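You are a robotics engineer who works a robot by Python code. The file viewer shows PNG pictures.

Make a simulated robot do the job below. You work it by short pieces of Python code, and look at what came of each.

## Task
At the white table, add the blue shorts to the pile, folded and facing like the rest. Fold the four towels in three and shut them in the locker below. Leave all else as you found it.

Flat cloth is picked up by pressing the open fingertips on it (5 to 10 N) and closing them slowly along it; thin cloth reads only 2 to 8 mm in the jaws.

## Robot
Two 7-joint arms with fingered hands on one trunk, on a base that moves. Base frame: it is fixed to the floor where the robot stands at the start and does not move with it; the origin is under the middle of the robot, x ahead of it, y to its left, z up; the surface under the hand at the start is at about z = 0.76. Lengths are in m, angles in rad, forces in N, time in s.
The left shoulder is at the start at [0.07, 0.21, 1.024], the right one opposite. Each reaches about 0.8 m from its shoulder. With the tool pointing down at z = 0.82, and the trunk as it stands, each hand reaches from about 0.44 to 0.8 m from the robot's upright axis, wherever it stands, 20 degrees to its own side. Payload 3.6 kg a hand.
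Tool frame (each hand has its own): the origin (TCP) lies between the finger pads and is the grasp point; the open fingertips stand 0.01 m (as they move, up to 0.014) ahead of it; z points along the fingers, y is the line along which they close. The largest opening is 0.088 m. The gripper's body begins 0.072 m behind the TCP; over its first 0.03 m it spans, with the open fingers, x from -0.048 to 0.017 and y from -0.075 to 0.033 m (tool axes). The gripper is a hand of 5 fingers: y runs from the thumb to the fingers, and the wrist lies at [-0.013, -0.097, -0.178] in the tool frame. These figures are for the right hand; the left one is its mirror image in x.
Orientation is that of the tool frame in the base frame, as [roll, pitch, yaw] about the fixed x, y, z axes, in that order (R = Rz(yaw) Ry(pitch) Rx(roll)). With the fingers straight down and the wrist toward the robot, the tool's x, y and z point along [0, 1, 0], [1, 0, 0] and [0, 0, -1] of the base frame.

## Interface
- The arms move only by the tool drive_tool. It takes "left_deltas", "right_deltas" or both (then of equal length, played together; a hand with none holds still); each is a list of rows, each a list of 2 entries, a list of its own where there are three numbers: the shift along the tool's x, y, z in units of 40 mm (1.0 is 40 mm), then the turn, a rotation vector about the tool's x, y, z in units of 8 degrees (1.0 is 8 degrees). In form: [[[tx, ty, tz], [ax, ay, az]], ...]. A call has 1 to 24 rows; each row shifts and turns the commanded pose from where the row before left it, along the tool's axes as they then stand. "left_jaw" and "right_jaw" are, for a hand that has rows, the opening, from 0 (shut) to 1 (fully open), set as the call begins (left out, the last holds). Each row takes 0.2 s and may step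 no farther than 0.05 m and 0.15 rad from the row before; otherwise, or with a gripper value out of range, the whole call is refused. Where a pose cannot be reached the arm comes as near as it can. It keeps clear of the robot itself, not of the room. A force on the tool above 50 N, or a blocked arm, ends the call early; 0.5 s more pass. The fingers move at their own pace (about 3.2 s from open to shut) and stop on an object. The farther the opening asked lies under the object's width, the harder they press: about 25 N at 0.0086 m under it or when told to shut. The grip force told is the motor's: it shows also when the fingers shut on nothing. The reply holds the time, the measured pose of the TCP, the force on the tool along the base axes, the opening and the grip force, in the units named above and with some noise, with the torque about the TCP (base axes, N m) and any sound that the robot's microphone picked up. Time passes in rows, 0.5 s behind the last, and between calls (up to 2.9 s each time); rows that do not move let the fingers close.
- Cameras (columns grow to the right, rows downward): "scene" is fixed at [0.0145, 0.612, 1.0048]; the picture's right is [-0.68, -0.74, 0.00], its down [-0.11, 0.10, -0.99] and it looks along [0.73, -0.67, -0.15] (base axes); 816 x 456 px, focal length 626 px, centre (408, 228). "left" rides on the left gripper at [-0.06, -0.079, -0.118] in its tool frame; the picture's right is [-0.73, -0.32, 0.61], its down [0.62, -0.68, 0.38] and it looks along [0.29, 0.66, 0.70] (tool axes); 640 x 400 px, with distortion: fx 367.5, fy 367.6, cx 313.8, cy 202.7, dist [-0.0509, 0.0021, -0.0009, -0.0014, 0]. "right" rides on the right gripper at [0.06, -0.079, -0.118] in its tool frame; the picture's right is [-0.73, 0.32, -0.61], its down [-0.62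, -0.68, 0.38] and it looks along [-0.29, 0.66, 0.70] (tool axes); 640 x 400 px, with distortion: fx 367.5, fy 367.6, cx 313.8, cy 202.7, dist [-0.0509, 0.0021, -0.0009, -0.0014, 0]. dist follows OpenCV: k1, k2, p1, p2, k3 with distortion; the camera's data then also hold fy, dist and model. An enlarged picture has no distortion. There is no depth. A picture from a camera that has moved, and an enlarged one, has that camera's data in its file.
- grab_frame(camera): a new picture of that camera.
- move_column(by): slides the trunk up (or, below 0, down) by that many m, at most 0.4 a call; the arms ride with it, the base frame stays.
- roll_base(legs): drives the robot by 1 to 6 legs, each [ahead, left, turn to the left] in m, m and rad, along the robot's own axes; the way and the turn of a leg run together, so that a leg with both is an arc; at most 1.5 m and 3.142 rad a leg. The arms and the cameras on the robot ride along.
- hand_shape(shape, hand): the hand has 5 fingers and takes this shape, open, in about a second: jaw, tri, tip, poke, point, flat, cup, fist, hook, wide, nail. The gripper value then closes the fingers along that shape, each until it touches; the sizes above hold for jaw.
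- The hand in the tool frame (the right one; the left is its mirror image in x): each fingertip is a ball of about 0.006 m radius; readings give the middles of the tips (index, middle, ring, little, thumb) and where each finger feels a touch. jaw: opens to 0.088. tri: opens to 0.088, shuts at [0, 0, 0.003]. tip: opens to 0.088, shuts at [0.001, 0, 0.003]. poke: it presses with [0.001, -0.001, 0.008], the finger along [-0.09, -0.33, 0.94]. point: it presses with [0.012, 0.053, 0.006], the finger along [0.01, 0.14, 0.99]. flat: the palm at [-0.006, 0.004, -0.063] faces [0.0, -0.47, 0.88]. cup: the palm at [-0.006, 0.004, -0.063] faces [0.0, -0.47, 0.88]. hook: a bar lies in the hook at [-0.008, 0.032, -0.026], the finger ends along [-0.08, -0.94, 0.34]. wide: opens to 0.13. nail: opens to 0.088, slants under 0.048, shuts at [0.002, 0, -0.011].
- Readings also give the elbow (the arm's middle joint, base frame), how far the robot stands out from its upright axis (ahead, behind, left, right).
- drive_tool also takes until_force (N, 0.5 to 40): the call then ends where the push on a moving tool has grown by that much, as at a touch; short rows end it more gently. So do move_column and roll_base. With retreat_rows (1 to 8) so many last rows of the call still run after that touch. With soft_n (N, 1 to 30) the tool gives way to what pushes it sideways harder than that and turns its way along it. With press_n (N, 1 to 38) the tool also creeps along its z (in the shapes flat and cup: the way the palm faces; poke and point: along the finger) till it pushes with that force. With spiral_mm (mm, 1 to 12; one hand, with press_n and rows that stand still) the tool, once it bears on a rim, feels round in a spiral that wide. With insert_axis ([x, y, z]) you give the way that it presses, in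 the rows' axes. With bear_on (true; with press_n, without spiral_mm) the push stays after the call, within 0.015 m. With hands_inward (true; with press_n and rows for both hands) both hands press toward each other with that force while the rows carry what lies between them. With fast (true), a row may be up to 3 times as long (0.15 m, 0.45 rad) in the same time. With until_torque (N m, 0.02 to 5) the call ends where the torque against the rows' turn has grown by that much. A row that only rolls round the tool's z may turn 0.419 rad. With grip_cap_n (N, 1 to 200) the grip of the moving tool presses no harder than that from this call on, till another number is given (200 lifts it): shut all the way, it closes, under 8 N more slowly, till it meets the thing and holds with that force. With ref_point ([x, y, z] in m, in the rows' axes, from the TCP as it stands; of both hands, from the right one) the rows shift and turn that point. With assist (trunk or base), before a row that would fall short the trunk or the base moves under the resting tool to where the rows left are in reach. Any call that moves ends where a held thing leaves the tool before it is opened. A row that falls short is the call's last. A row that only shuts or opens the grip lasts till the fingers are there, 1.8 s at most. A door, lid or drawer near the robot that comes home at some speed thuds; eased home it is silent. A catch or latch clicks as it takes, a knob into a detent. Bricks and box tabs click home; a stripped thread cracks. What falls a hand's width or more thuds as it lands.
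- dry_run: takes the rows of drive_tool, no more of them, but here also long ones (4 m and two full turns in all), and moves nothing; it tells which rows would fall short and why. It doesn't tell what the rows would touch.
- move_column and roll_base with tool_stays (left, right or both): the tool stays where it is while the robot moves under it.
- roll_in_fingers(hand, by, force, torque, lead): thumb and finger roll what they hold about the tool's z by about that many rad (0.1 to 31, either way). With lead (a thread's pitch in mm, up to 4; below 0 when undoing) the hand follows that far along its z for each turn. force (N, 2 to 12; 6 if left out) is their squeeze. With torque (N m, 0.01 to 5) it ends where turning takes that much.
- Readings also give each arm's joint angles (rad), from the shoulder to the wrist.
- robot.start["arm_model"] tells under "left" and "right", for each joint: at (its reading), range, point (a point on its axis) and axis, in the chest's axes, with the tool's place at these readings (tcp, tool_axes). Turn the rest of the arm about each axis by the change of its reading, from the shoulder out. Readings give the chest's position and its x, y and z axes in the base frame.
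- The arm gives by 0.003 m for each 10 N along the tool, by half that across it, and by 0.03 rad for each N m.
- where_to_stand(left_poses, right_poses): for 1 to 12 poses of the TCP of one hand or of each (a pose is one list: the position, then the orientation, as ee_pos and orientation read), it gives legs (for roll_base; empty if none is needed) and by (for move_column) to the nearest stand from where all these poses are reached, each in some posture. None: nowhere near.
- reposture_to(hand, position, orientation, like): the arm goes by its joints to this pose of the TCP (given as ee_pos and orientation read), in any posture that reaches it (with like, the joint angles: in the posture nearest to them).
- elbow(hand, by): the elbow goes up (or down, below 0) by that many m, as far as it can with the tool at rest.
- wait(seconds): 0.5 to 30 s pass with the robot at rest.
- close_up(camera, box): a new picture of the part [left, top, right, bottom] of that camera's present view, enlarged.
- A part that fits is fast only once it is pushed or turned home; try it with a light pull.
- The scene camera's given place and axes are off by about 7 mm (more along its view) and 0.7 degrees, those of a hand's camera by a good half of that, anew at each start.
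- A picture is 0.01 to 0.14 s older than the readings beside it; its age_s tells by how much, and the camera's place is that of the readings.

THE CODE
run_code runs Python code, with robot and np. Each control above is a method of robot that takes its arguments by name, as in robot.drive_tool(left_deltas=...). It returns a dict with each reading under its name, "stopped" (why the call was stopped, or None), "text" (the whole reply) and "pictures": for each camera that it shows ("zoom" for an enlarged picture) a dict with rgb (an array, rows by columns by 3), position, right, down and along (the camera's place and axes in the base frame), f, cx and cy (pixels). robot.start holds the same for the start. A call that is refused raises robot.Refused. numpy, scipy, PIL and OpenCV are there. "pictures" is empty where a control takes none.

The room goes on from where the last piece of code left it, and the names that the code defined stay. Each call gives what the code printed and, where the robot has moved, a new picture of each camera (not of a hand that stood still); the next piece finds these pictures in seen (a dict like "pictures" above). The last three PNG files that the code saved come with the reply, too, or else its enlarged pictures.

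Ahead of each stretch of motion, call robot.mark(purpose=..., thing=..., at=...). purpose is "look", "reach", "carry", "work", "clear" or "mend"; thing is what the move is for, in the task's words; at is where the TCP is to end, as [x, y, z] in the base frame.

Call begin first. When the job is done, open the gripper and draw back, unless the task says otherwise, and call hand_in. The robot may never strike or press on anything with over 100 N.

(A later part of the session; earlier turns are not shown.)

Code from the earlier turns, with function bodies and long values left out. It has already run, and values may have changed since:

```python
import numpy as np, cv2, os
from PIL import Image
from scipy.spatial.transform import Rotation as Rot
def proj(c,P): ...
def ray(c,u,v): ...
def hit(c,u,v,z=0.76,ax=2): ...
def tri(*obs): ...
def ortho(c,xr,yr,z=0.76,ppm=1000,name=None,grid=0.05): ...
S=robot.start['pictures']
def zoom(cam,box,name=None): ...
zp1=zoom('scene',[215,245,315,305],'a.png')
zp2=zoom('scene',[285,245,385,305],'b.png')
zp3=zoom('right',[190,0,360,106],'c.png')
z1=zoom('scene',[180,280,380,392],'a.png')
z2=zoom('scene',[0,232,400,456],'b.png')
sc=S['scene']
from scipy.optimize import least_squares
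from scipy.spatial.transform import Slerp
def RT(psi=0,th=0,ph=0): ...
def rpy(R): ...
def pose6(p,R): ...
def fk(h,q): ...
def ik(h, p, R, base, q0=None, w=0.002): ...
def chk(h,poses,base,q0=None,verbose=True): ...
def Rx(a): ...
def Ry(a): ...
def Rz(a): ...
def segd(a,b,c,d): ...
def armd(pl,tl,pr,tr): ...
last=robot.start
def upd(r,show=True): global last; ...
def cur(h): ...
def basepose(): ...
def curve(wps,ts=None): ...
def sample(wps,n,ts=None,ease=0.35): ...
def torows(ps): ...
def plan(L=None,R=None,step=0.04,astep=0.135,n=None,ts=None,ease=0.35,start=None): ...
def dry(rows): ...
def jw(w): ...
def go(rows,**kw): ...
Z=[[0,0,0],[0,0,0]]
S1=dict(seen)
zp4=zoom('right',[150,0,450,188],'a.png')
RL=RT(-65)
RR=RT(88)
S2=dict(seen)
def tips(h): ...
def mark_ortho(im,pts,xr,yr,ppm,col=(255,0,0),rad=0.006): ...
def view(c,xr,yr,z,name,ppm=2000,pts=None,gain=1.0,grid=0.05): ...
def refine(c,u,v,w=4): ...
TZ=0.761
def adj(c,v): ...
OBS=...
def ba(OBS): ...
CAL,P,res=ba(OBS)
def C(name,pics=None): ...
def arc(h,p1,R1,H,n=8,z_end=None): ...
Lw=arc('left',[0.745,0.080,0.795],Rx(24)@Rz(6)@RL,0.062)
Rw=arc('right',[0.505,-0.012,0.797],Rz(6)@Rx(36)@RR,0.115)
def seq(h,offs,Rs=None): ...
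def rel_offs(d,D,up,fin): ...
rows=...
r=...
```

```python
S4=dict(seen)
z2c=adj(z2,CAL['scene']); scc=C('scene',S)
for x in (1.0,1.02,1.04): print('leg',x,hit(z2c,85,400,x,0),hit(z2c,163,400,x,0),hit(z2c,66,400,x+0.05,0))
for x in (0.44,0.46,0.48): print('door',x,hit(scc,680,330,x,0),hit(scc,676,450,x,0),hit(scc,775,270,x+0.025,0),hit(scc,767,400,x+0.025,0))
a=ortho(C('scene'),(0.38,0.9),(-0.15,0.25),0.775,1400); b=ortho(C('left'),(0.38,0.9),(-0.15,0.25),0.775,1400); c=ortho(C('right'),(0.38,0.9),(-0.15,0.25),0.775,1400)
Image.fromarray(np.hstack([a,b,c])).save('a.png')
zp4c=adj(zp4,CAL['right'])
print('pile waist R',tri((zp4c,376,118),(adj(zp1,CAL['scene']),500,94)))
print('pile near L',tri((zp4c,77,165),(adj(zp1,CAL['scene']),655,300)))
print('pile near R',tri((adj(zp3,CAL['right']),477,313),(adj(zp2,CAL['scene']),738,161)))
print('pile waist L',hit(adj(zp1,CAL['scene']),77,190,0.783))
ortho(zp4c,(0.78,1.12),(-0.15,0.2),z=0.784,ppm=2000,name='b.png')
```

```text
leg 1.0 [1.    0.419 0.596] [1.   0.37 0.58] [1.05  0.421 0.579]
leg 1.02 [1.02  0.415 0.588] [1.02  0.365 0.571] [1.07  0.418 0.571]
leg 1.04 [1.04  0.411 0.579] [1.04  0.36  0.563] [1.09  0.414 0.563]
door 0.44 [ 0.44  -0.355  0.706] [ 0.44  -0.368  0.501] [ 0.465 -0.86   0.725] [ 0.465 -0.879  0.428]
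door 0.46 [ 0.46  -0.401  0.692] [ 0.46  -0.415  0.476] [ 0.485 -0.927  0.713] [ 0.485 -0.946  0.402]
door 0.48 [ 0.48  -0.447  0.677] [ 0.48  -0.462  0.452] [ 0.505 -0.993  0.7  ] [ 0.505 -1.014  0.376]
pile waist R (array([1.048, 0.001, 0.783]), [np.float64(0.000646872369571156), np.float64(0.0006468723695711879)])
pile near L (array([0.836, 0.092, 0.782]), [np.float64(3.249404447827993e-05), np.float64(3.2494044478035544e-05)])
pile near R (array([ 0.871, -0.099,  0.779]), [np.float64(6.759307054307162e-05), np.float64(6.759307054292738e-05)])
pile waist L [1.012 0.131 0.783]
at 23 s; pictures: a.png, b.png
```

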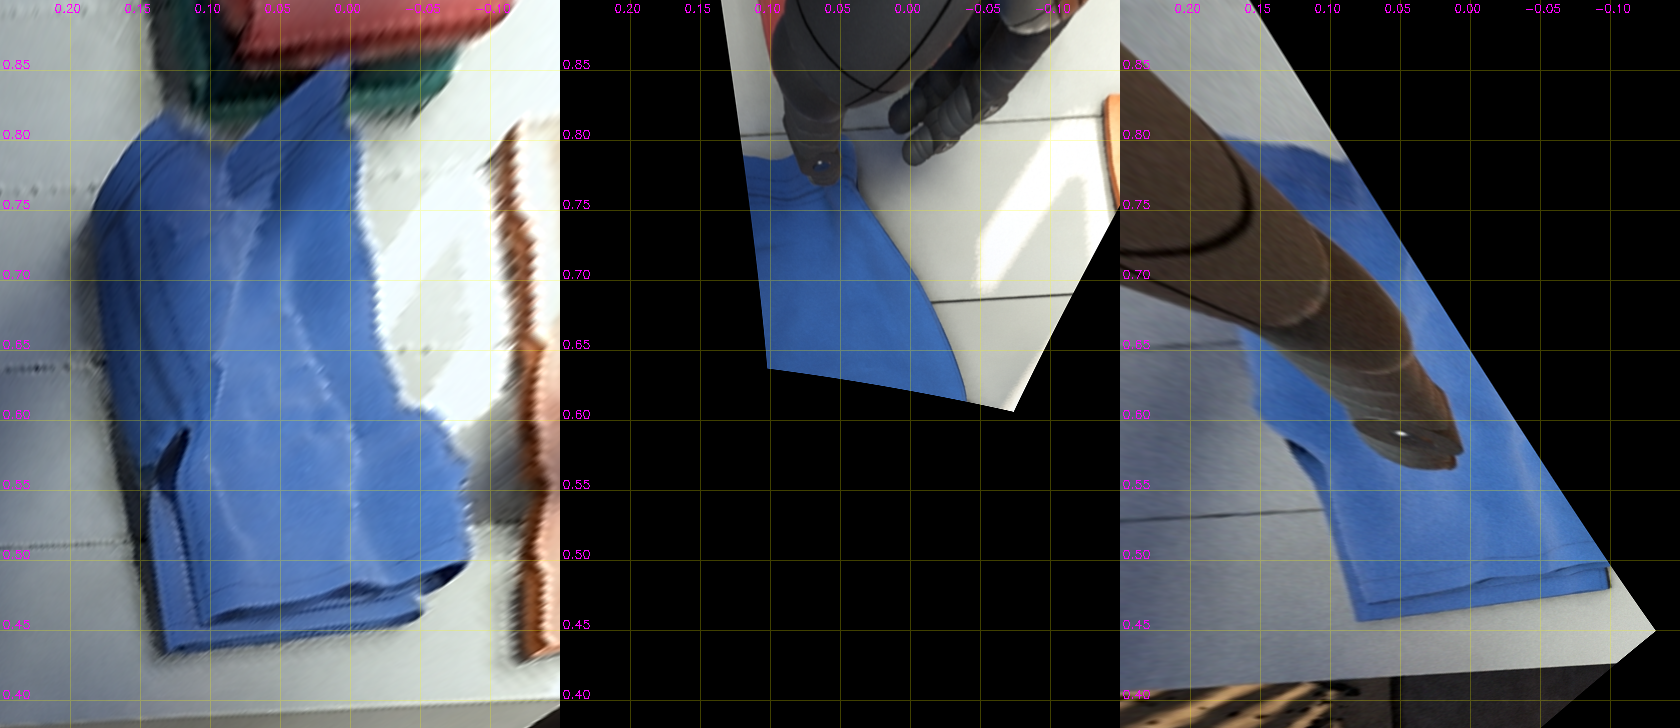

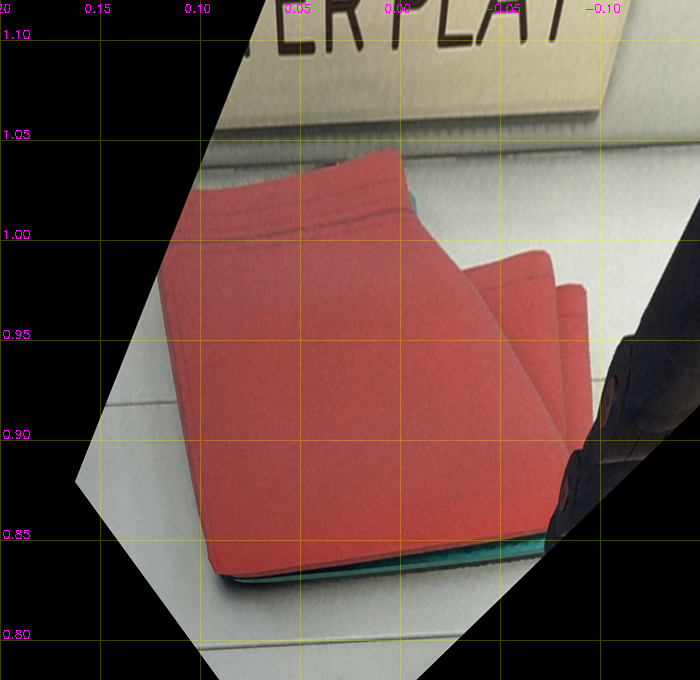

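```python
RG=RT(7)
rows,ps=plan(L=[([0.69,0.14,0.93],Rx(10)@RT(-56)),([0.60,0.33,0.98],RT(-55))],R=[([0.56,-0.03,0.88],RT(50,15)),([0.603,0.057,0.812],RG)],step=0.04,astep=0.125)
r=dry(rows)
if 'every row is in reach' in r['text']:
    robot.mark(purpose='reach',thing='blue shorts',at=[0.603,0.057,0.812])
    r=go(rows,right_jaw=jw(0.066))
    a=mark_ortho(ortho(C('left'),(0.4,1.1),(-0.15,0.25),0.772,1200),tips('right'),(0.4,1.1),(-0.15,0.25),1200)
    b=mark_ortho(ortho(C('right'),(0.4,1.1),(-0.15,0.25),0.772,1200),tips('right'),(0.4,1.1),(-0.15,0.25),1200)
    Image.fromarray(np.hstack([a,b])).save('a.png')
```

```text
dry 16 every row is in reach
left fingertips at the last pose, as now bent (base frame): [[0.608, 0.31, 0.976], [0.619, 0.318, 0.977], [0.631, 0.325, 0.98], [0.642, 0.332, 0.99], [0.587, 0.348, 0.978]]
right fingertips at the last pose, as now bent (base frame): [[0.624, 0.064, 0.809], [0.626, 0.05, 0.809], [0.628, 0.036, 0.812], [0.631, 0.023, 0.823], [0.582, 0.054, 0.81]]
t 27.7 stop=None base=[0.1162, 0.0912, -0.005] chest=[0.1173, 0.0903, 1.0227]
  left [0.5996, 0.331, 0.98] F [-0.1, 0.0, 0.2] w 0.0313 g 0.0 q [1.845, 1.182, -1.468, 1.843, 1.936, -1.255, -0.258]
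  right [0.6042, 0.0569, 0.8125] F [0.1, 0.1, 0.1] w 0.0649 g 0.2 q [1.559, 0.546, -1.663, 2.059, 0.864, -1.398, 1.477]
   left joints allow a turn about the tool's z of: [0.698, -2.094] | right joints allow a turn about the tool's z of: [1.745, -2.443] | stands out: [0.55, 0.27, 0.55, 0.4]
at 28 s; pictures: scene, right, left, a.png
```

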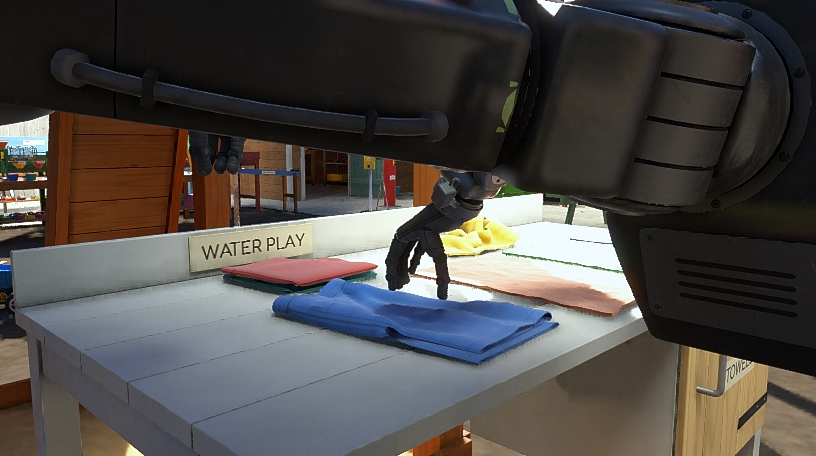

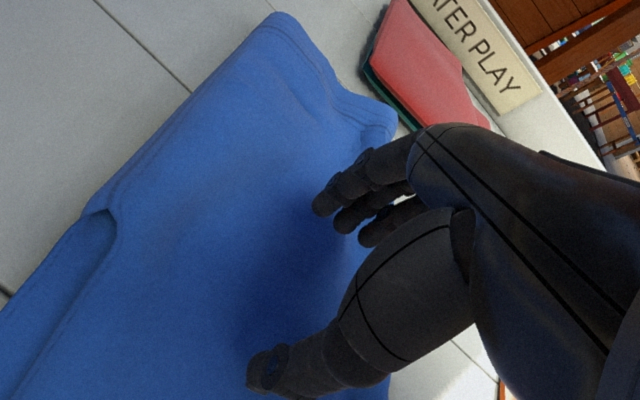

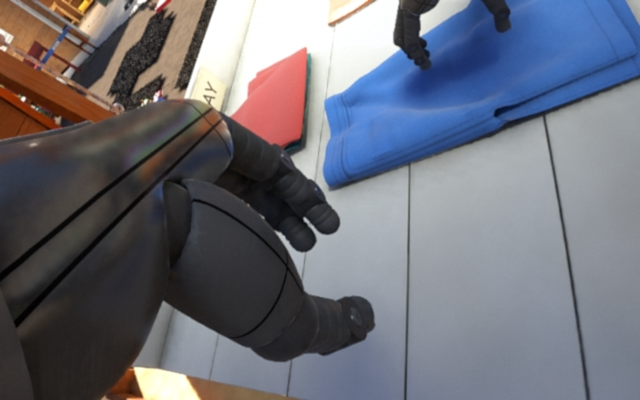

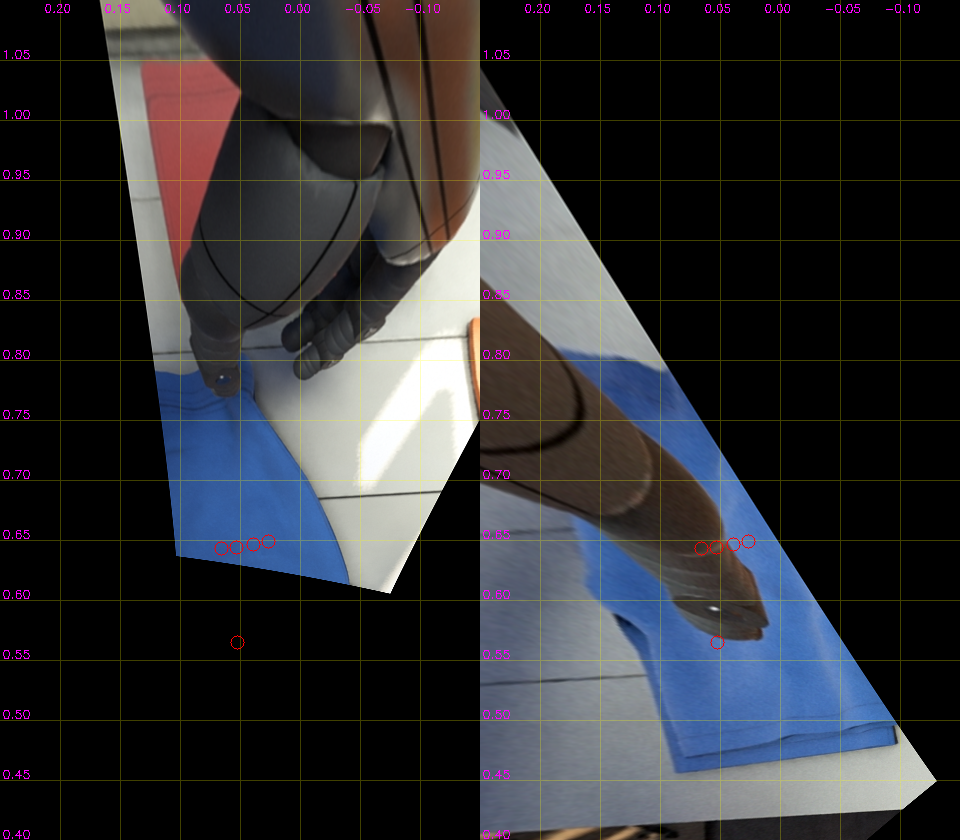

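```python
S5=dict(seen)
def C(name,pics=None):
    if pics is None: pics=last['pictures'] if name in last.get('pictures',{}) else seen
    return adj(pics[name],CAL[name])
def multi(cams,xr,yr,z,ppm,name='a.png',pts=None,grid=0.05,vertical=False):
    ims=[]
    for c in cams:
        im=ortho(C(c) if isinstance(c,str) else c,xr,yr,z,ppm,grid=grid)
        if pts is not None: mark_ortho(im,pts,xr,yr,ppm)
        ims.append(im)
    Image.fromarray(np.vstack(ims) if vertical else np.hstack(ims)).save(name)
multi(['left','right'],(0.4,1.1),(-0.15,0.25),0.772,1300,pts=tips('right'))
```

```text
at 28 s; pictures: a.png
```

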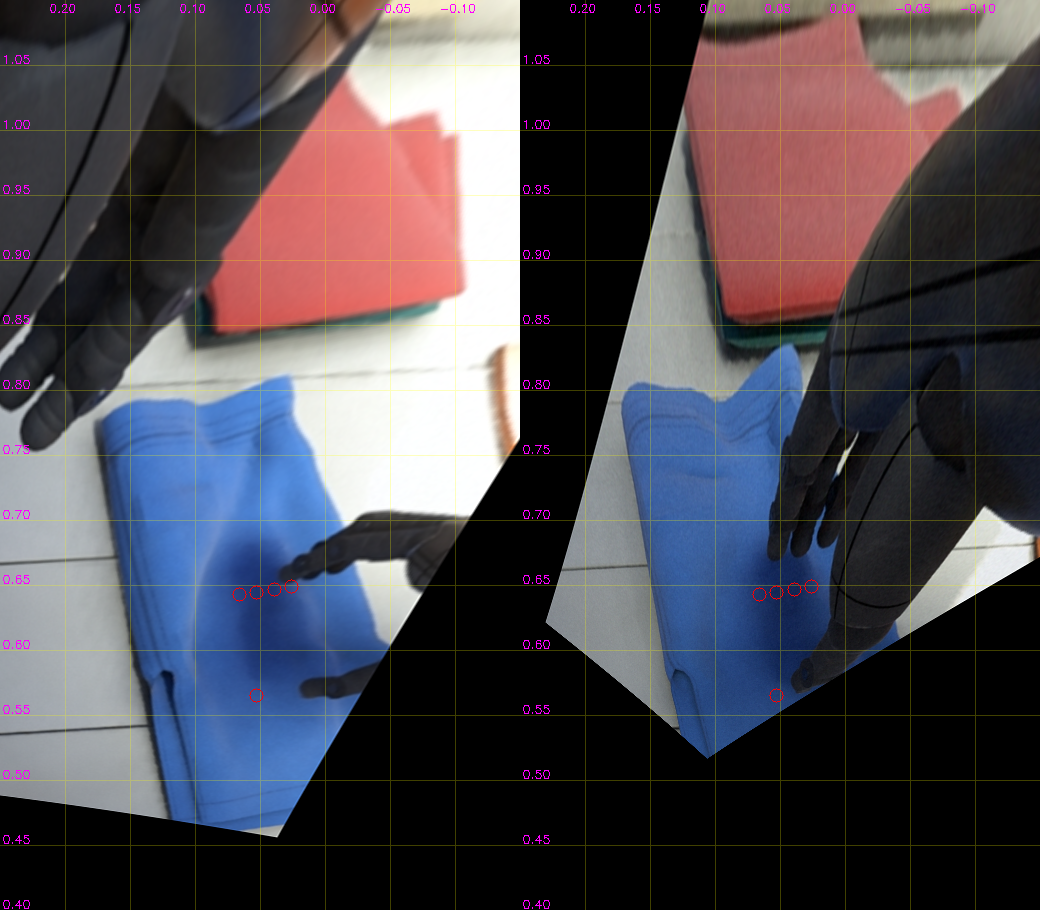

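```python
RG=RT(9)
robot.mark(purpose='reach',thing='blue shorts',at=[0.603,0.053,0.773])
rows,ps=plan(R=[([0.603,0.053,0.782],RG)],n=3,ease=0)
rows={k:v+[Z]*7 for k,v in rows.items()}
r=go(rows,press_n=8)
if r['right_force'][2]<5.5: r=go(dict(right_deltas=[Z]*3),press_n=8)
if r['right_force'][2]>5:
    r=go(dict(right_deltas=[Z]*3),press_n=8,right_jaw=0)
    print(r['right_fingertips'])
    zoom('scene',[280,240,580,400],'a.png')
```

```text
t 30.3 stop=None base=[0.1162, 0.0912, -0.005] chest=[0.1164, 0.0905, 1.0227]
  left [0.5996, 0.3306, 0.9796] F [-0.1, 0.4, 0.5] w 0.0313 g 0.0 q [1.841, 1.18, -1.47, 1.841, 1.936, -1.253, -0.258]
  right [0.6034, 0.0528, 0.7727] F [-0.1, 0.1, 9.1] w 0.0628 g 2.2 q [1.477, 0.56, -1.709, 2.044, 0.761, -1.333, 1.468]
   left_mean force: [-0.1, 0.03, 0.3] | right_mean force: [-0.14, 0.36, 7.67] | right joints allow a turn about the tool's z of: [1.92, -2.618] | stands out: [0.55, 0.27, 0.55, 0.41]
t 31.8 stop=None base=[0.1163, 0.0912, -0.005] chest=[0.1166, 0.0902, 1.0228]
  left [0.5997, 0.3304, 0.9797] F [0.0, 0.3, 0.1] w 0.0313 g 0.1 q [1.843, 1.18, -1.47, 1.841, 1.936, -1.253, -0.258]
  right [0.6042, 0.0519, 0.7729] F [1.3, 1.3, 11.0] w 0.0155 g 25.1 q [1.475, 0.564, -1.709, 2.047, 0.752, -1.333, 1.471]
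   left_mean force: [-0.05, 0.34, 0.29] | right_mean force: [2.36, -0.53, 7.6] | right joints allow a turn about the tool's z of: [1.92, -2.618] | stands out: [0.54, 0.27, 0.55, 0.41]
[[0.0063, 0.0133, 0.0023], [-0.0088, 0.0129, 0.0036], [-0.0228, 0.012, 0.0008], [-0.0363, 0.0114, -0.0099], [0.0024, -0.0013, -0.0022]]
at 32 s; pictures: scene, right, a.png
```

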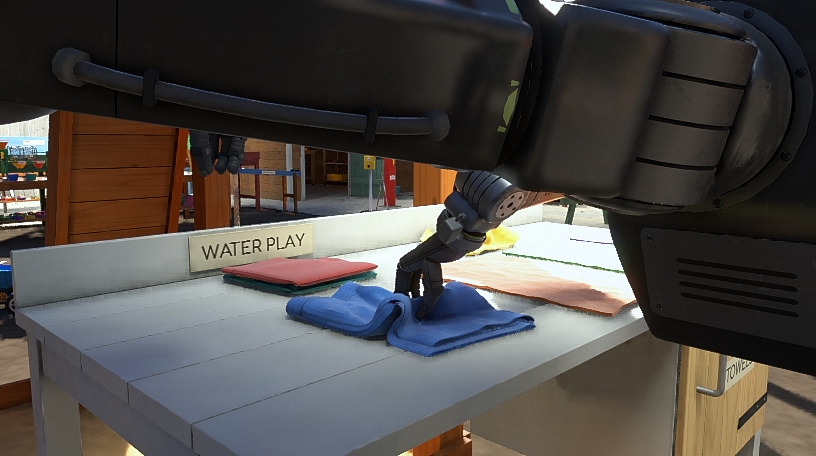

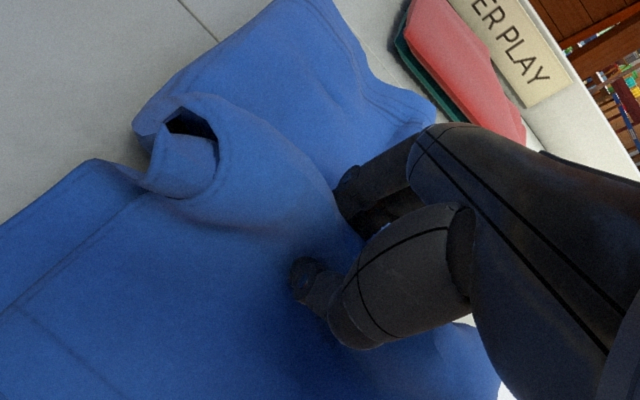

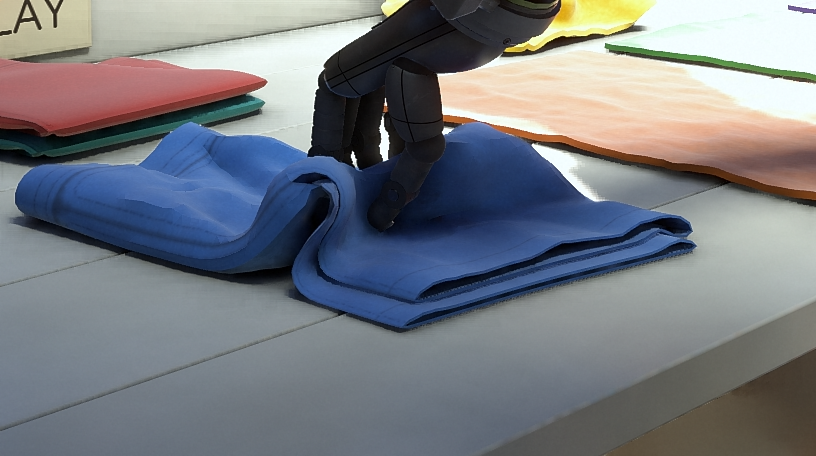

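```python
p,R=cur('right')
rows,ps=plan(R=[(p+[0,0,0.03],RT(9,3)),(p+[0.015,0,0.11],RT(9,14)),([0.68,0.055,0.99],RT(9,32))],n=14)
r=dry(rows)
if 'every row is in reach' in r['text']:
    robot.mark(purpose='carry',thing='blue shorts',at=[0.68,0.055,0.99])
    r=go(rows)
    print(r['right_fingertips'])
    zoom('scene',[230,110,560,320],'a.png')
    Image.fromarray(robot.grab_frame(camera='left')['pictures']['left']['rgb']).save('b.png')
```

```text
dry 14 every row is in reach
right fingertips at the last pose, as now bent (base frame): [[0.692, 0.061, 0.988], [0.69, 0.046, 0.987], [0.688, 0.032, 0.987], [0.685, 0.02, 0.996], [0.677, 0.058, 0.985]]
t 37.6 stop=None base=[0.1162, 0.0912, -0.005] chest=[0.1174, 0.0903, 1.0227]
  left [0.6001, 0.3304, 0.9795] F [0.2, 0.4, 0.3] w 0.0313 g 0.1 q [1.843, 1.182, -1.468, 1.843, 1.936, -1.253, -0.257]
  right [0.6809, 0.0554, 0.9859] F [-0.4, -0.5, 1.1] w 0.0025 g 25.3 q [2.018, 0.579, -1.843, 2.07, 0.654, -1.203, 1.637]
   right joints allow a turn about the tool's z of: [2.094, -0.873] | stands out: [0.59, 0.27, 0.55, 0.42]
[[0.0063, 0.0125, 0.0046], [-0.0083, 0.009, 0.0039], [-0.0236, 0.0008, 0.0012], [-0.0363, 0.0032, -0.0107], [0.0053, -0.0032, 0.0001]]
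at 38 s; pictures: scene, right, a.png, b.png
```

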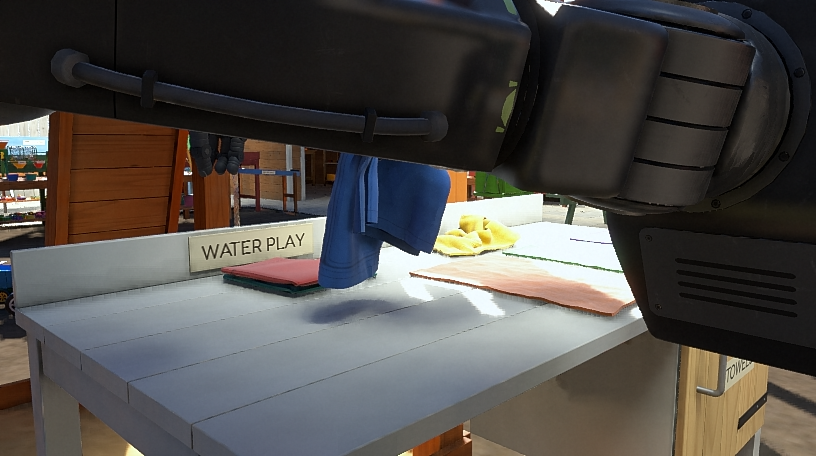

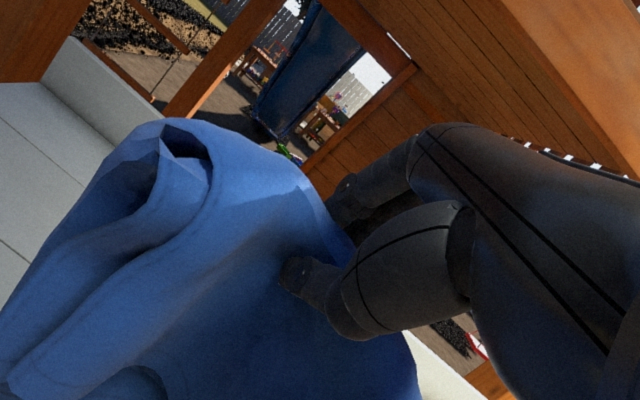

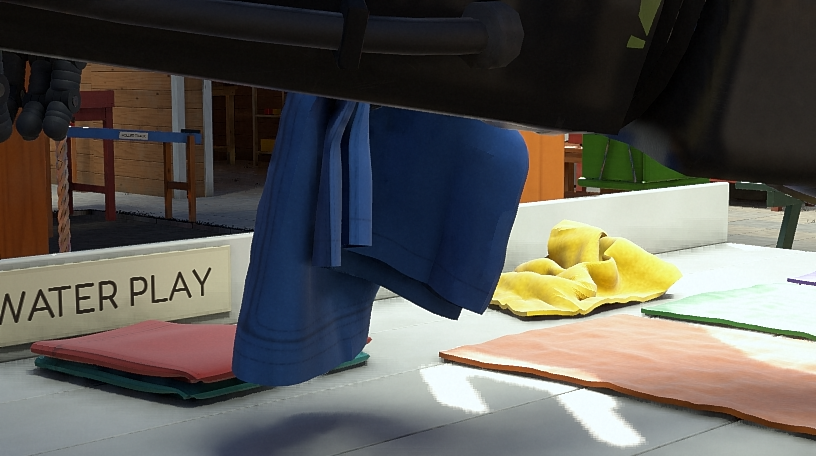

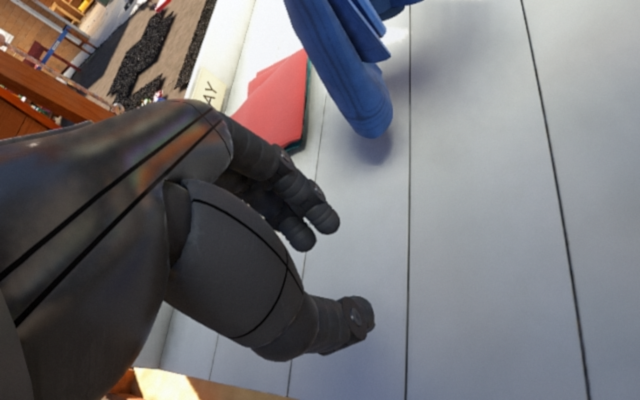

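```python
Lc=adj(robot.grab_frame(camera='left')['pictures']['left'],CAL['left']); Sc=C('scene')
print('waist left',tri((Lc,372,130),(Sc,330,284)))
print('hem left',tri((Lc,366,62),(Sc,364,231)))
print('hem left2',tri((Lc,384,36),(Sc,376,222)))
print('waist right',hit(Sc,372,276,0.73,0),hit(Sc,372,276,0.71,0))
print('hem right',hit(Sc,430,254,0.67,0),hit(Sc,430,254,0.69,0))
for base in [(0.19,0.05,0,1.024),(0.21,0.05,0,1.024)]:
    chk('right',[([0.68+base[0]-0.116,0.015,0.99],RT(9,32)),([1.0,0.035,1.0],RT(9,42)),([1.0,0.035,0.96],RT(9,42)),([0.94,0.025,0.88],RT(9,42)),([0.88,0.015,0.81],RT(9,40))],base,q0=last['right_joint angles'])
```

```text
waist left (array([0.696, 0.133, 0.813]), [np.float64(0.0028032720973267945), np.float64(0.002803272097326881)])
hem left (array([0.666, 0.104, 0.881]), [np.float64(0.007299975564749521), np.float64(0.0072999755647495754)])
hem left2 (array([0.64 , 0.101, 0.896]), [np.float64(0.005019974279663818), np.float64(0.00501997427966388)])
waist right [0.73  0.03  0.803] [0.71  0.047 0.809]
hem right [ 0.67  -0.03   0.837] [ 0.69  -0.05   0.832]
right [0.754 0.015 0.99 ] err 0.000 0.0 q [ 2.02  0.57 -1.85  2.06  0.65 -1.2   1.64] elb [ 0.51 -0.3   1.13] wr [ 0.58 -0.03  1.09]
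right [1.    0.035 1.   ] err 0.000 0.0 q [ 1.76  0.07 -1.9   0.74  0.66 -0.48  1.33] elb [ 0.56 -0.16  1.07] wr [ 0.81 -0.01  1.07]
right [1.    0.035 0.96 ] err 0.000 0.0 q [ 1.69  0.08 -1.88  0.76  0.49 -0.48  1.46] elb [ 0.56 -0.16  1.05] wr [ 0.81 -0.01  1.03]
right [0.94  0.025 0.88 ] err 0.000 0.0 q [ 1.57  0.3  -1.83  1.23  0.1  -0.75  1.73] elb [ 0.56 -0.22  1.02] wr [ 0.75 -0.02  0.95]
right [0.88  0.015 0.81 ] err 0.000 0.0 q [ 1.46  0.41 -1.86  1.49 -0.05 -0.91  1.83] elb [ 0.55 -0.26  0.98] wr [ 0.7  -0.03  0.88]
right [0.774 0.015 0.99 ] err 0.000 0.0 q [ 2.02  0.57 -1.85  2.06  0.65 -1.2   1.64] elb [ 0.53 -0.3   1.13] wr [ 0.6  -0.03  1.09]
right [1.    0.035 1.   ] err 0.000 0.0 q [ 1.79  0.16 -1.89  0.94  0.56 -0.58  1.45] elb [ 0.58 -0.18  1.08] wr [ 0.81 -0.01  1.07]
right [1.    0.035 0.96 ] err 0.000 0.0 q [ 1.72  0.16 -1.88  0.96  0.42 -0.59  1.54] elb [ 0.58 -0.18  1.06] wr [ 0.81 -0.01  1.03]
right [0.94  0.025 0.88 ] err 0.000 0.0 q [ 1.59  0.34 -1.87  1.35  0.1  -0.82  1.77] elb [ 0.58 -0.24  1.02] wr [ 0.75 -0.02  0.95]
right [0.88  0.015 0.81 ] err 0.000 0.0 q [ 1.49  0.44 -1.9   1.59 -0.05 -0.98  1.86] elb [ 0.57 -0.27  0.99] wr [ 0.7  -0.03  0.88]
at 41 s; pictures: none, as the robot has not moved
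```

```python
def roll_to(x,y,hd=0.0,**kw):
    b=last['robot x, y, heading']; d=Rz(-np.degrees(b[2]))[:2,:2]@np.array([x-b[0],y-b[1]])
    return upd(robot.roll_base(legs=[[float(d[0]),float(d[1]),float(hd-b[2])]],**kw))
robot.mark(purpose='carry',thing='blue shorts',at=[1.012,0.04,0.975])
r=roll_to(0.205,0.05,0.0)
if r['stopped'] is None:
    rows,ps=plan(R=[([0.92,0.028,1.0],RT(9,42)),([1.012,0.04,0.982],RT(9,48))],n=12,ease=0.6)
    d=dry(rows)
    if 'every row is in reach' in d['text']:
        r=go(rows)
        zoom('scene',[190,130,450,300],'a.png')
```

```text
t 42.4 stop=None base=[0.2038, 0.0478, 0.007] chest=[0.2062, 0.0502, 1.0227]
  left [0.6875, 0.2927, 0.9798] F [0.1, 0.1, 0.6] w 0.0313 g 0.0 q [1.843, 1.182, -1.468, 1.843, 1.936, -1.253, -0.257]
  right [0.7692, 0.0179, 0.9859] F [-0.4, 0.2, 0.8] w 0.0025 g 25.0 q [2.018, 0.581, -1.843, 2.073, 0.653, -1.204, 1.639]
   stands out: [0.59, 0.27, 0.55, 0.42]
dry 12 every row is in reach
right fingertips at the last pose, as now bent (base frame): [[1.023, 0.047, 0.988], [1.022, 0.033, 0.985], [1.017, 0.017, 0.982], [1.012, 0.003, 0.991], [1.009, 0.044, 0.98]]
t 46.4 stop=None base=[0.2038, 0.0478, 0.007] chest=[0.2074, 0.0504, 1.0225]
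  left [0.6883, 0.2928, 0.9794] F [0.2, 0.0, 0.4] w 0.0313 g 0.1 q [1.845, 1.182, -1.468, 1.845, 1.936, -1.253, -0.255]
  right [1.0118, 0.0391, 0.9826] F [-1.2, -0.1, 2.2] w 0.0025 g 25.3 q [1.695, 0.152, -1.815, 0.908, 0.239, -0.574, 1.627]
   right joints allow a turn about the tool's z of: [0.873, -0.873] | stands out: [0.83, 0.27, 0.55, 0.3]
at 46 s; pictures: scene, right, left, a.png
```

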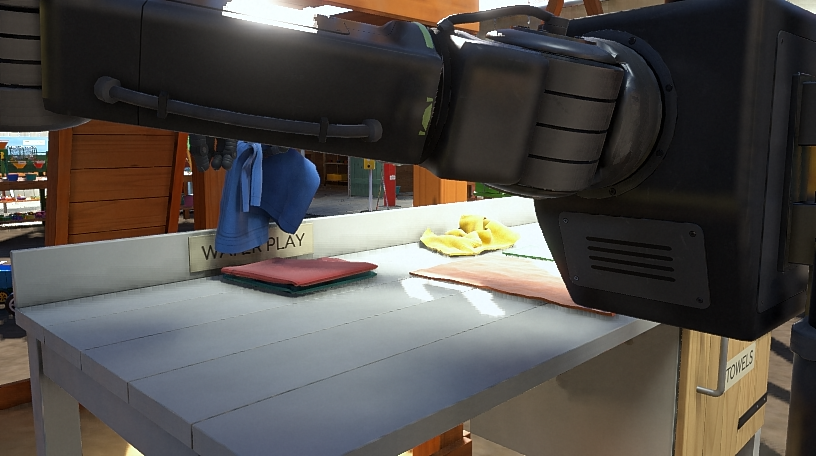

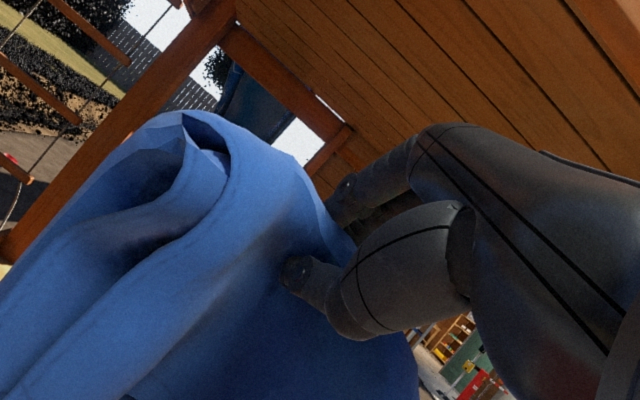

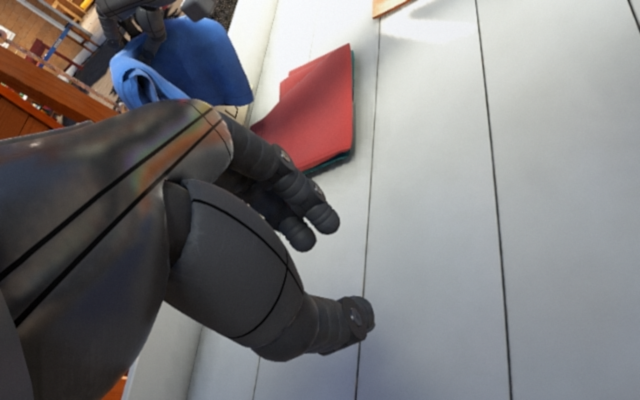

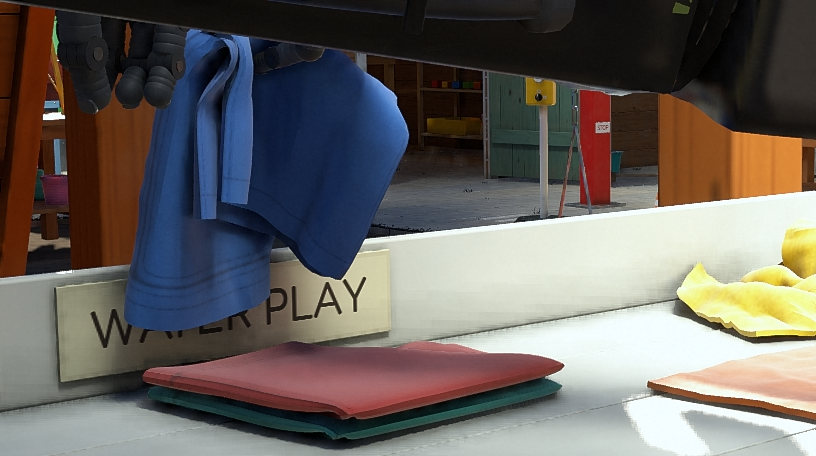

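```python
robot.mark(purpose='carry',thing='blue shorts',at=[0.879,0.015,0.812])
rows,ps=plan(R=[([1.005,0.038,0.952],RT(9,48)),([0.988,0.034,0.928],RT(9,48)),([0.95,0.027,0.885],RT(9,48))],n=9,ease=0.2)
r=go(rows)
zoom('scene',[200,180,400,310],'a.png')
Image.fromarray(robot.grab_frame(camera='left')['pictures']['left']['rgb']).save('b.png')
```

```text
t 49.4 stop=None base=[0.2038, 0.0478, 0.007] chest=[0.2072, 0.0502, 1.0236]
  left [0.6882, 0.2927, 0.9795] F [0.3, -0.1, 0.6] w 0.0313 g 0.1 q [1.829, 1.182, -1.454, 1.847, 1.93, -1.255, -0.255]
  right [0.9499, 0.0275, 0.885] F [-0.1, -0.2, 2.3] w 0.0023 g 25.2 q [1.55, 0.335, -1.836, 1.316, -0.084, -0.829, 1.862]
   right joints allow a turn about the tool's z of: [1.745, -1.92] | stands out: [0.77, 0.27, 0.55, 0.36]
at 49 s; pictures: scene, right, a.png, b.png
```

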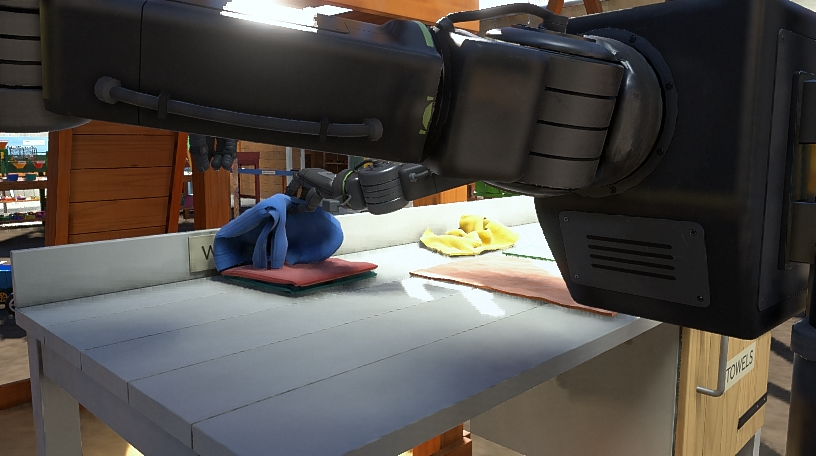

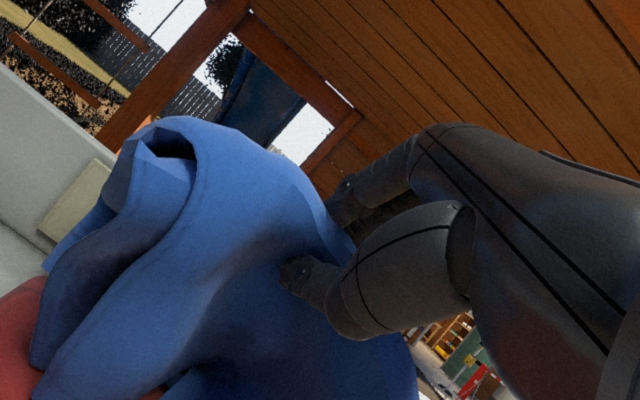

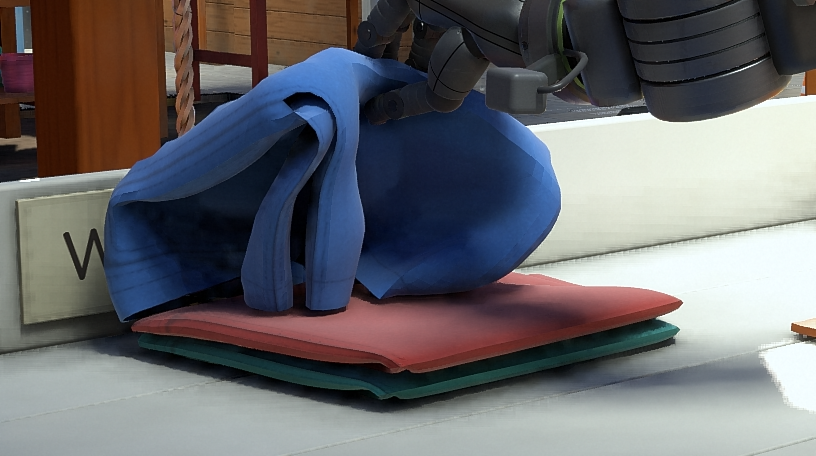

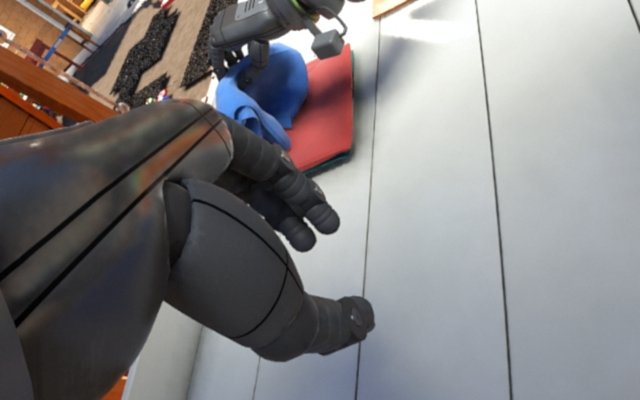

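```python
zs=zoom('scene',[205,185,365,285],'a.png')
zl=zoom('left',[170,20,390,175],'b.png')
zsc=adj(zs,CAL['scene']); zlc=adj(zl,CAL['left'])
print(last['right_fingertips'])
```

```text
[[0.0063, 0.0125, 0.0046], [-0.0083, 0.009, 0.0039], [-0.0236, 0.0008, 0.0012], [-0.0363, 0.0032, -0.0107], [0.0051, -0.0017, 0.0008]]
at 49 s; pictures: a.png, b.png
```

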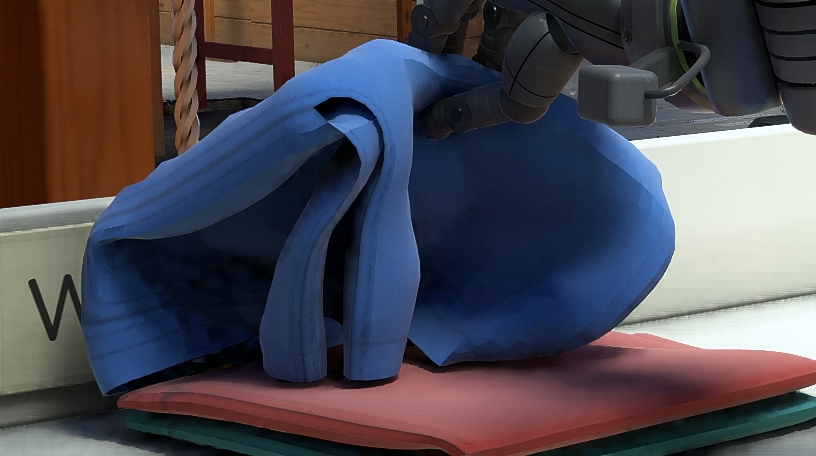

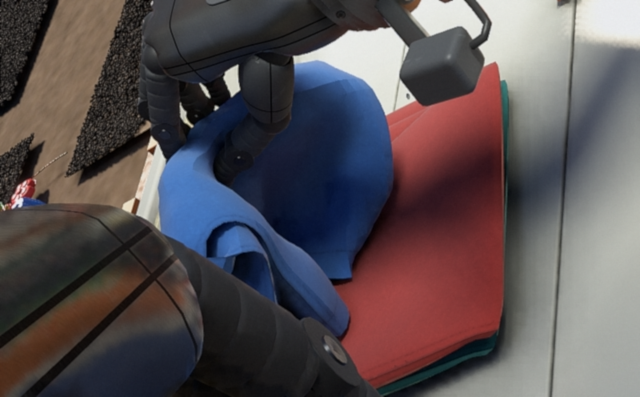

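```python
print('outer hem corner',tri((zsc,440,365),(zlc,351,279)))
print('left hem',tri((zsc,385,380),(zlc,345,335)))
print('right bulge',tri((zsc,674,235),(zlc,375,100)))
print('waist left',hit(zsc,105,395,0.783),hit(zsc,105,395,0.13,1), hit(zsc,90,235,0.13,1))
print('ridge left',tri((zsc,330,103),(zlc,218,232)))
```

```text
outer hem corner (array([0.936, 0.04 , 0.79 ]), [np.float64(0.0009187617961402442), np.float64(0.0009187617961402904)])
left hem (array([0.931, 0.072, 0.789]), [np.float64(0.005576635653122236), np.float64(0.0055766356531222645)])
right bulge (array([ 0.9  , -0.04 ,  0.834]), [np.float64(0.0032551762113563493), np.float64(0.0032551762113563693)])
waist left [1.003 0.14  0.783] [1.025 0.13  0.778] [1.032 0.13  0.838]
ridge left (array([0.912, 0.092, 0.896]), [np.float64(0.003099394704206787), np.float64(0.003099394704206746)])
at 49 s; pictures: none, as the robot has not moved
```

```python
robot.mark(purpose='mend',thing='blue shorts',at=[0.95,0.0,0.985])
r=upd(robot.move_column(by=0.09))
rows,ps=plan(R=[([0.95,0.0,0.99],Rx(-8)@RT(9,8))],n=8,ease=0.5)
d=dry(rows)
if 'every row is in reach' in d['text']:
    r=go(rows,grip_cap_n=9)
    print(r['right_fingertips'])
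zs=zoom('scene',[200,110,440,300],'a.png')
zl=zoom('left',[150,0,420,190],'b.png')
```

```text
t 51.1 stop=None base=[0.2038, 0.0478, 0.007] chest=[0.2079, 0.0504, 1.1101]
  left [0.6888, 0.2924, 1.0689] F [-0.3, -0.2, 0.4] w 0.0313 g 0.1 q [1.862, 1.18, -1.484, 1.843, 1.941, -1.251, -0.257]
  right [0.9511, 0.0279, 0.9731] F [-0.4, 0.4, 1.8] w 0.0023 g 24.7 q [1.562, 0.332, -1.848, 1.314, -0.075, -0.829, 1.869]
   stands out: [0.77, 0.27, 0.55, 0.36]
dry 8 every row is in reach
right fingertips at the last pose, as now bent (base frame): [[0.961, 0.007, 0.987], [0.959, -0.007, 0.99], [0.954, -0.023, 0.994], [0.957, -0.034, 1.007], [0.947, 0.004, 0.991]]
t 54.1 stop=None base=[0.2038, 0.0478, 0.007] chest=[0.2077, 0.0505, 1.1122]
  left [0.6881, 0.2928, 1.0694] F [-0.1, 0.1, 0.8] w 0.0313 g 0.1 q [1.861, 1.183, -1.485, 1.847, 1.941, -1.248, -0.257]
  right [0.9491, 0.0003, 0.9913] F [0.3, -0.2, 0.3] w 0.0 g 9.0 q [1.775, 0.098, -1.887, 0.78, 1.379, -0.915, 0.628]
   right joints allow a turn about the tool's z of: [0.698, -0.524] | stands out: [0.78, 0.27, 0.55, 0.29]
[[0.005, 0.0102, 0.0044], [-0.0092, 0.006, 0.0039], [-0.0222, 0.0003, 0.0008], [-0.0364, 0.0018, -0.0111], [0.0048, -0.0066, 0.0016]]
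at 54 s; pictures: scene, right, left, a.png, b.png
```

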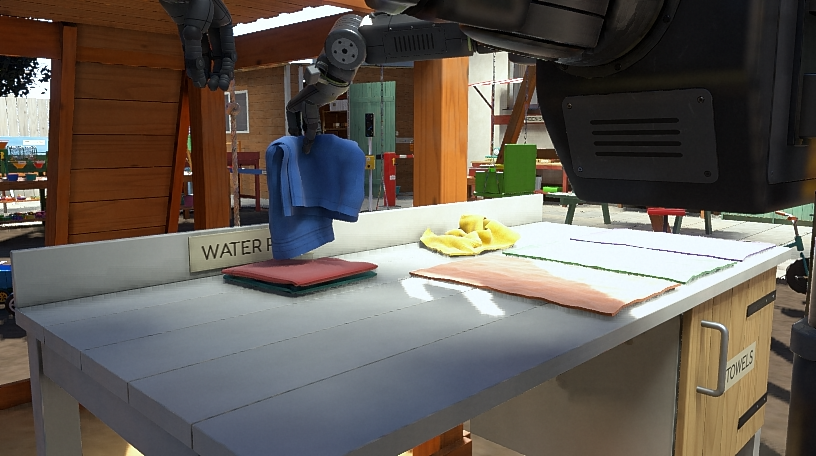

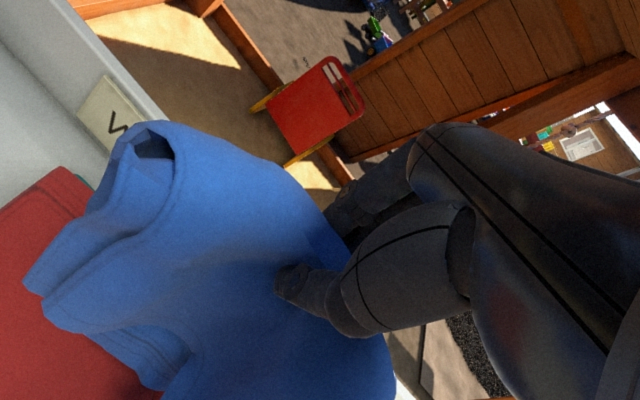

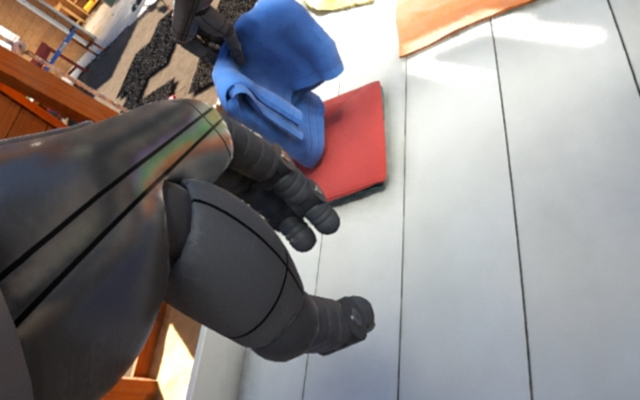

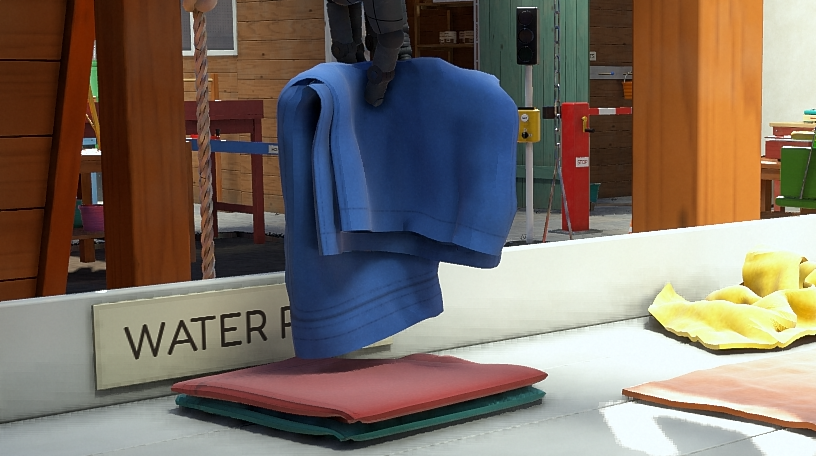

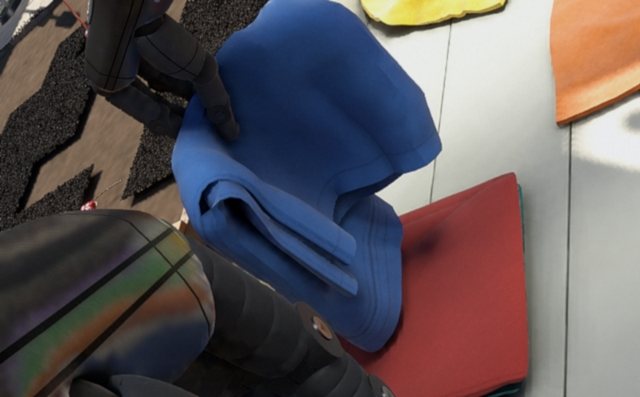

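```python
zsc=adj(zs,CAL['scene']); zlc=adj(zl,CAL['left']); p,R=cur('right')
for n,a,b in [('outer hem',(500,255),(441,150)),('left hem near',(345,231),(351,263)),('left hem far',(325,255),(353,294)),('waist left',(312,358),(372,351)),('ridge left',(315,85),(215,192)),('waist right',(442,312),(385,200)),('ridge right',(495,80),(300,0))]:
    q,e=tri((zsc,*a),(zlc,*b)); print(n,q,q-p,round(e[0],4))
```

```text
outer hem [ 0.865 -0.047  0.872] [-0.084 -0.047 -0.119] 0.0037
left hem near [0.906 0.052 0.894] [-0.043  0.051 -0.097] 0.0007
left hem far [0.916 0.063 0.878] [-0.033  0.063 -0.113] 0.0012
waist left [0.964 0.052 0.797] [ 0.015  0.051 -0.194] 0.0053
ridge left [0.923 0.061 0.993] [-0.026  0.061  0.002] 0.0006
waist right [ 0.962 -0.071  0.819] [ 0.013 -0.071 -0.172] 0.0017
ridge right [ 0.889 -0.066  0.996] [-0.06  -0.067  0.005] 0.0003
at 54 s; pictures: none, as the robot has not moved
```

```python
robot.mark(purpose='mend',thing='blue shorts',at=[0.612,0.04,0.80])
Rv=RT(14,0)
rows,ps=plan(R=[([0.85,0.05,0.995],Rx(-4)@RT(12,4)),([0.795,0.066,0.962],Rv),([0.75,0.06,0.938],Rv),([0.68,0.05,0.905],Rv),([0.612,0.04,0.875],Rv)],n=15,ease=0.3)
d=dry(rows)
if 'every row is in reach' in d['text']:
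    r=go(rows)
    zs=zoom('scene',[240,170,580,380],'a.png')
```

```text
dry 15 every row is in reach
right fingertips at the last pose, as now bent (base frame): [[0.621, 0.047, 0.869], [0.621, 0.032, 0.87], [0.618, 0.017, 0.874], [0.622, 0.005, 0.884], [0.606, 0.043, 0.872]]
t 58.6 stop=None base=[0.2038, 0.0478, 0.007] chest=[0.2068, 0.0503, 1.1133]
  left [0.688, 0.2928, 1.0695] F [0.1, -0.1, 0.8] w 0.0313 g 0.0 q [1.857, 1.183, -1.487, 1.845, 1.939, -1.246, -0.258]
  right [0.6121, 0.0397, 0.8747] F [0.6, -0.2, -0.3] w 0.0002 g 8.9 q [1.854, 0.401, -2.063, 2.295, 0.82, -1.232, 1.88]
   right joints allow a turn about the tool's z of: [1.92, -1.047] | stands out: [0.54, 0.27, 0.55, 0.38]
at 59 s; pictures: scene, right, a.png
```

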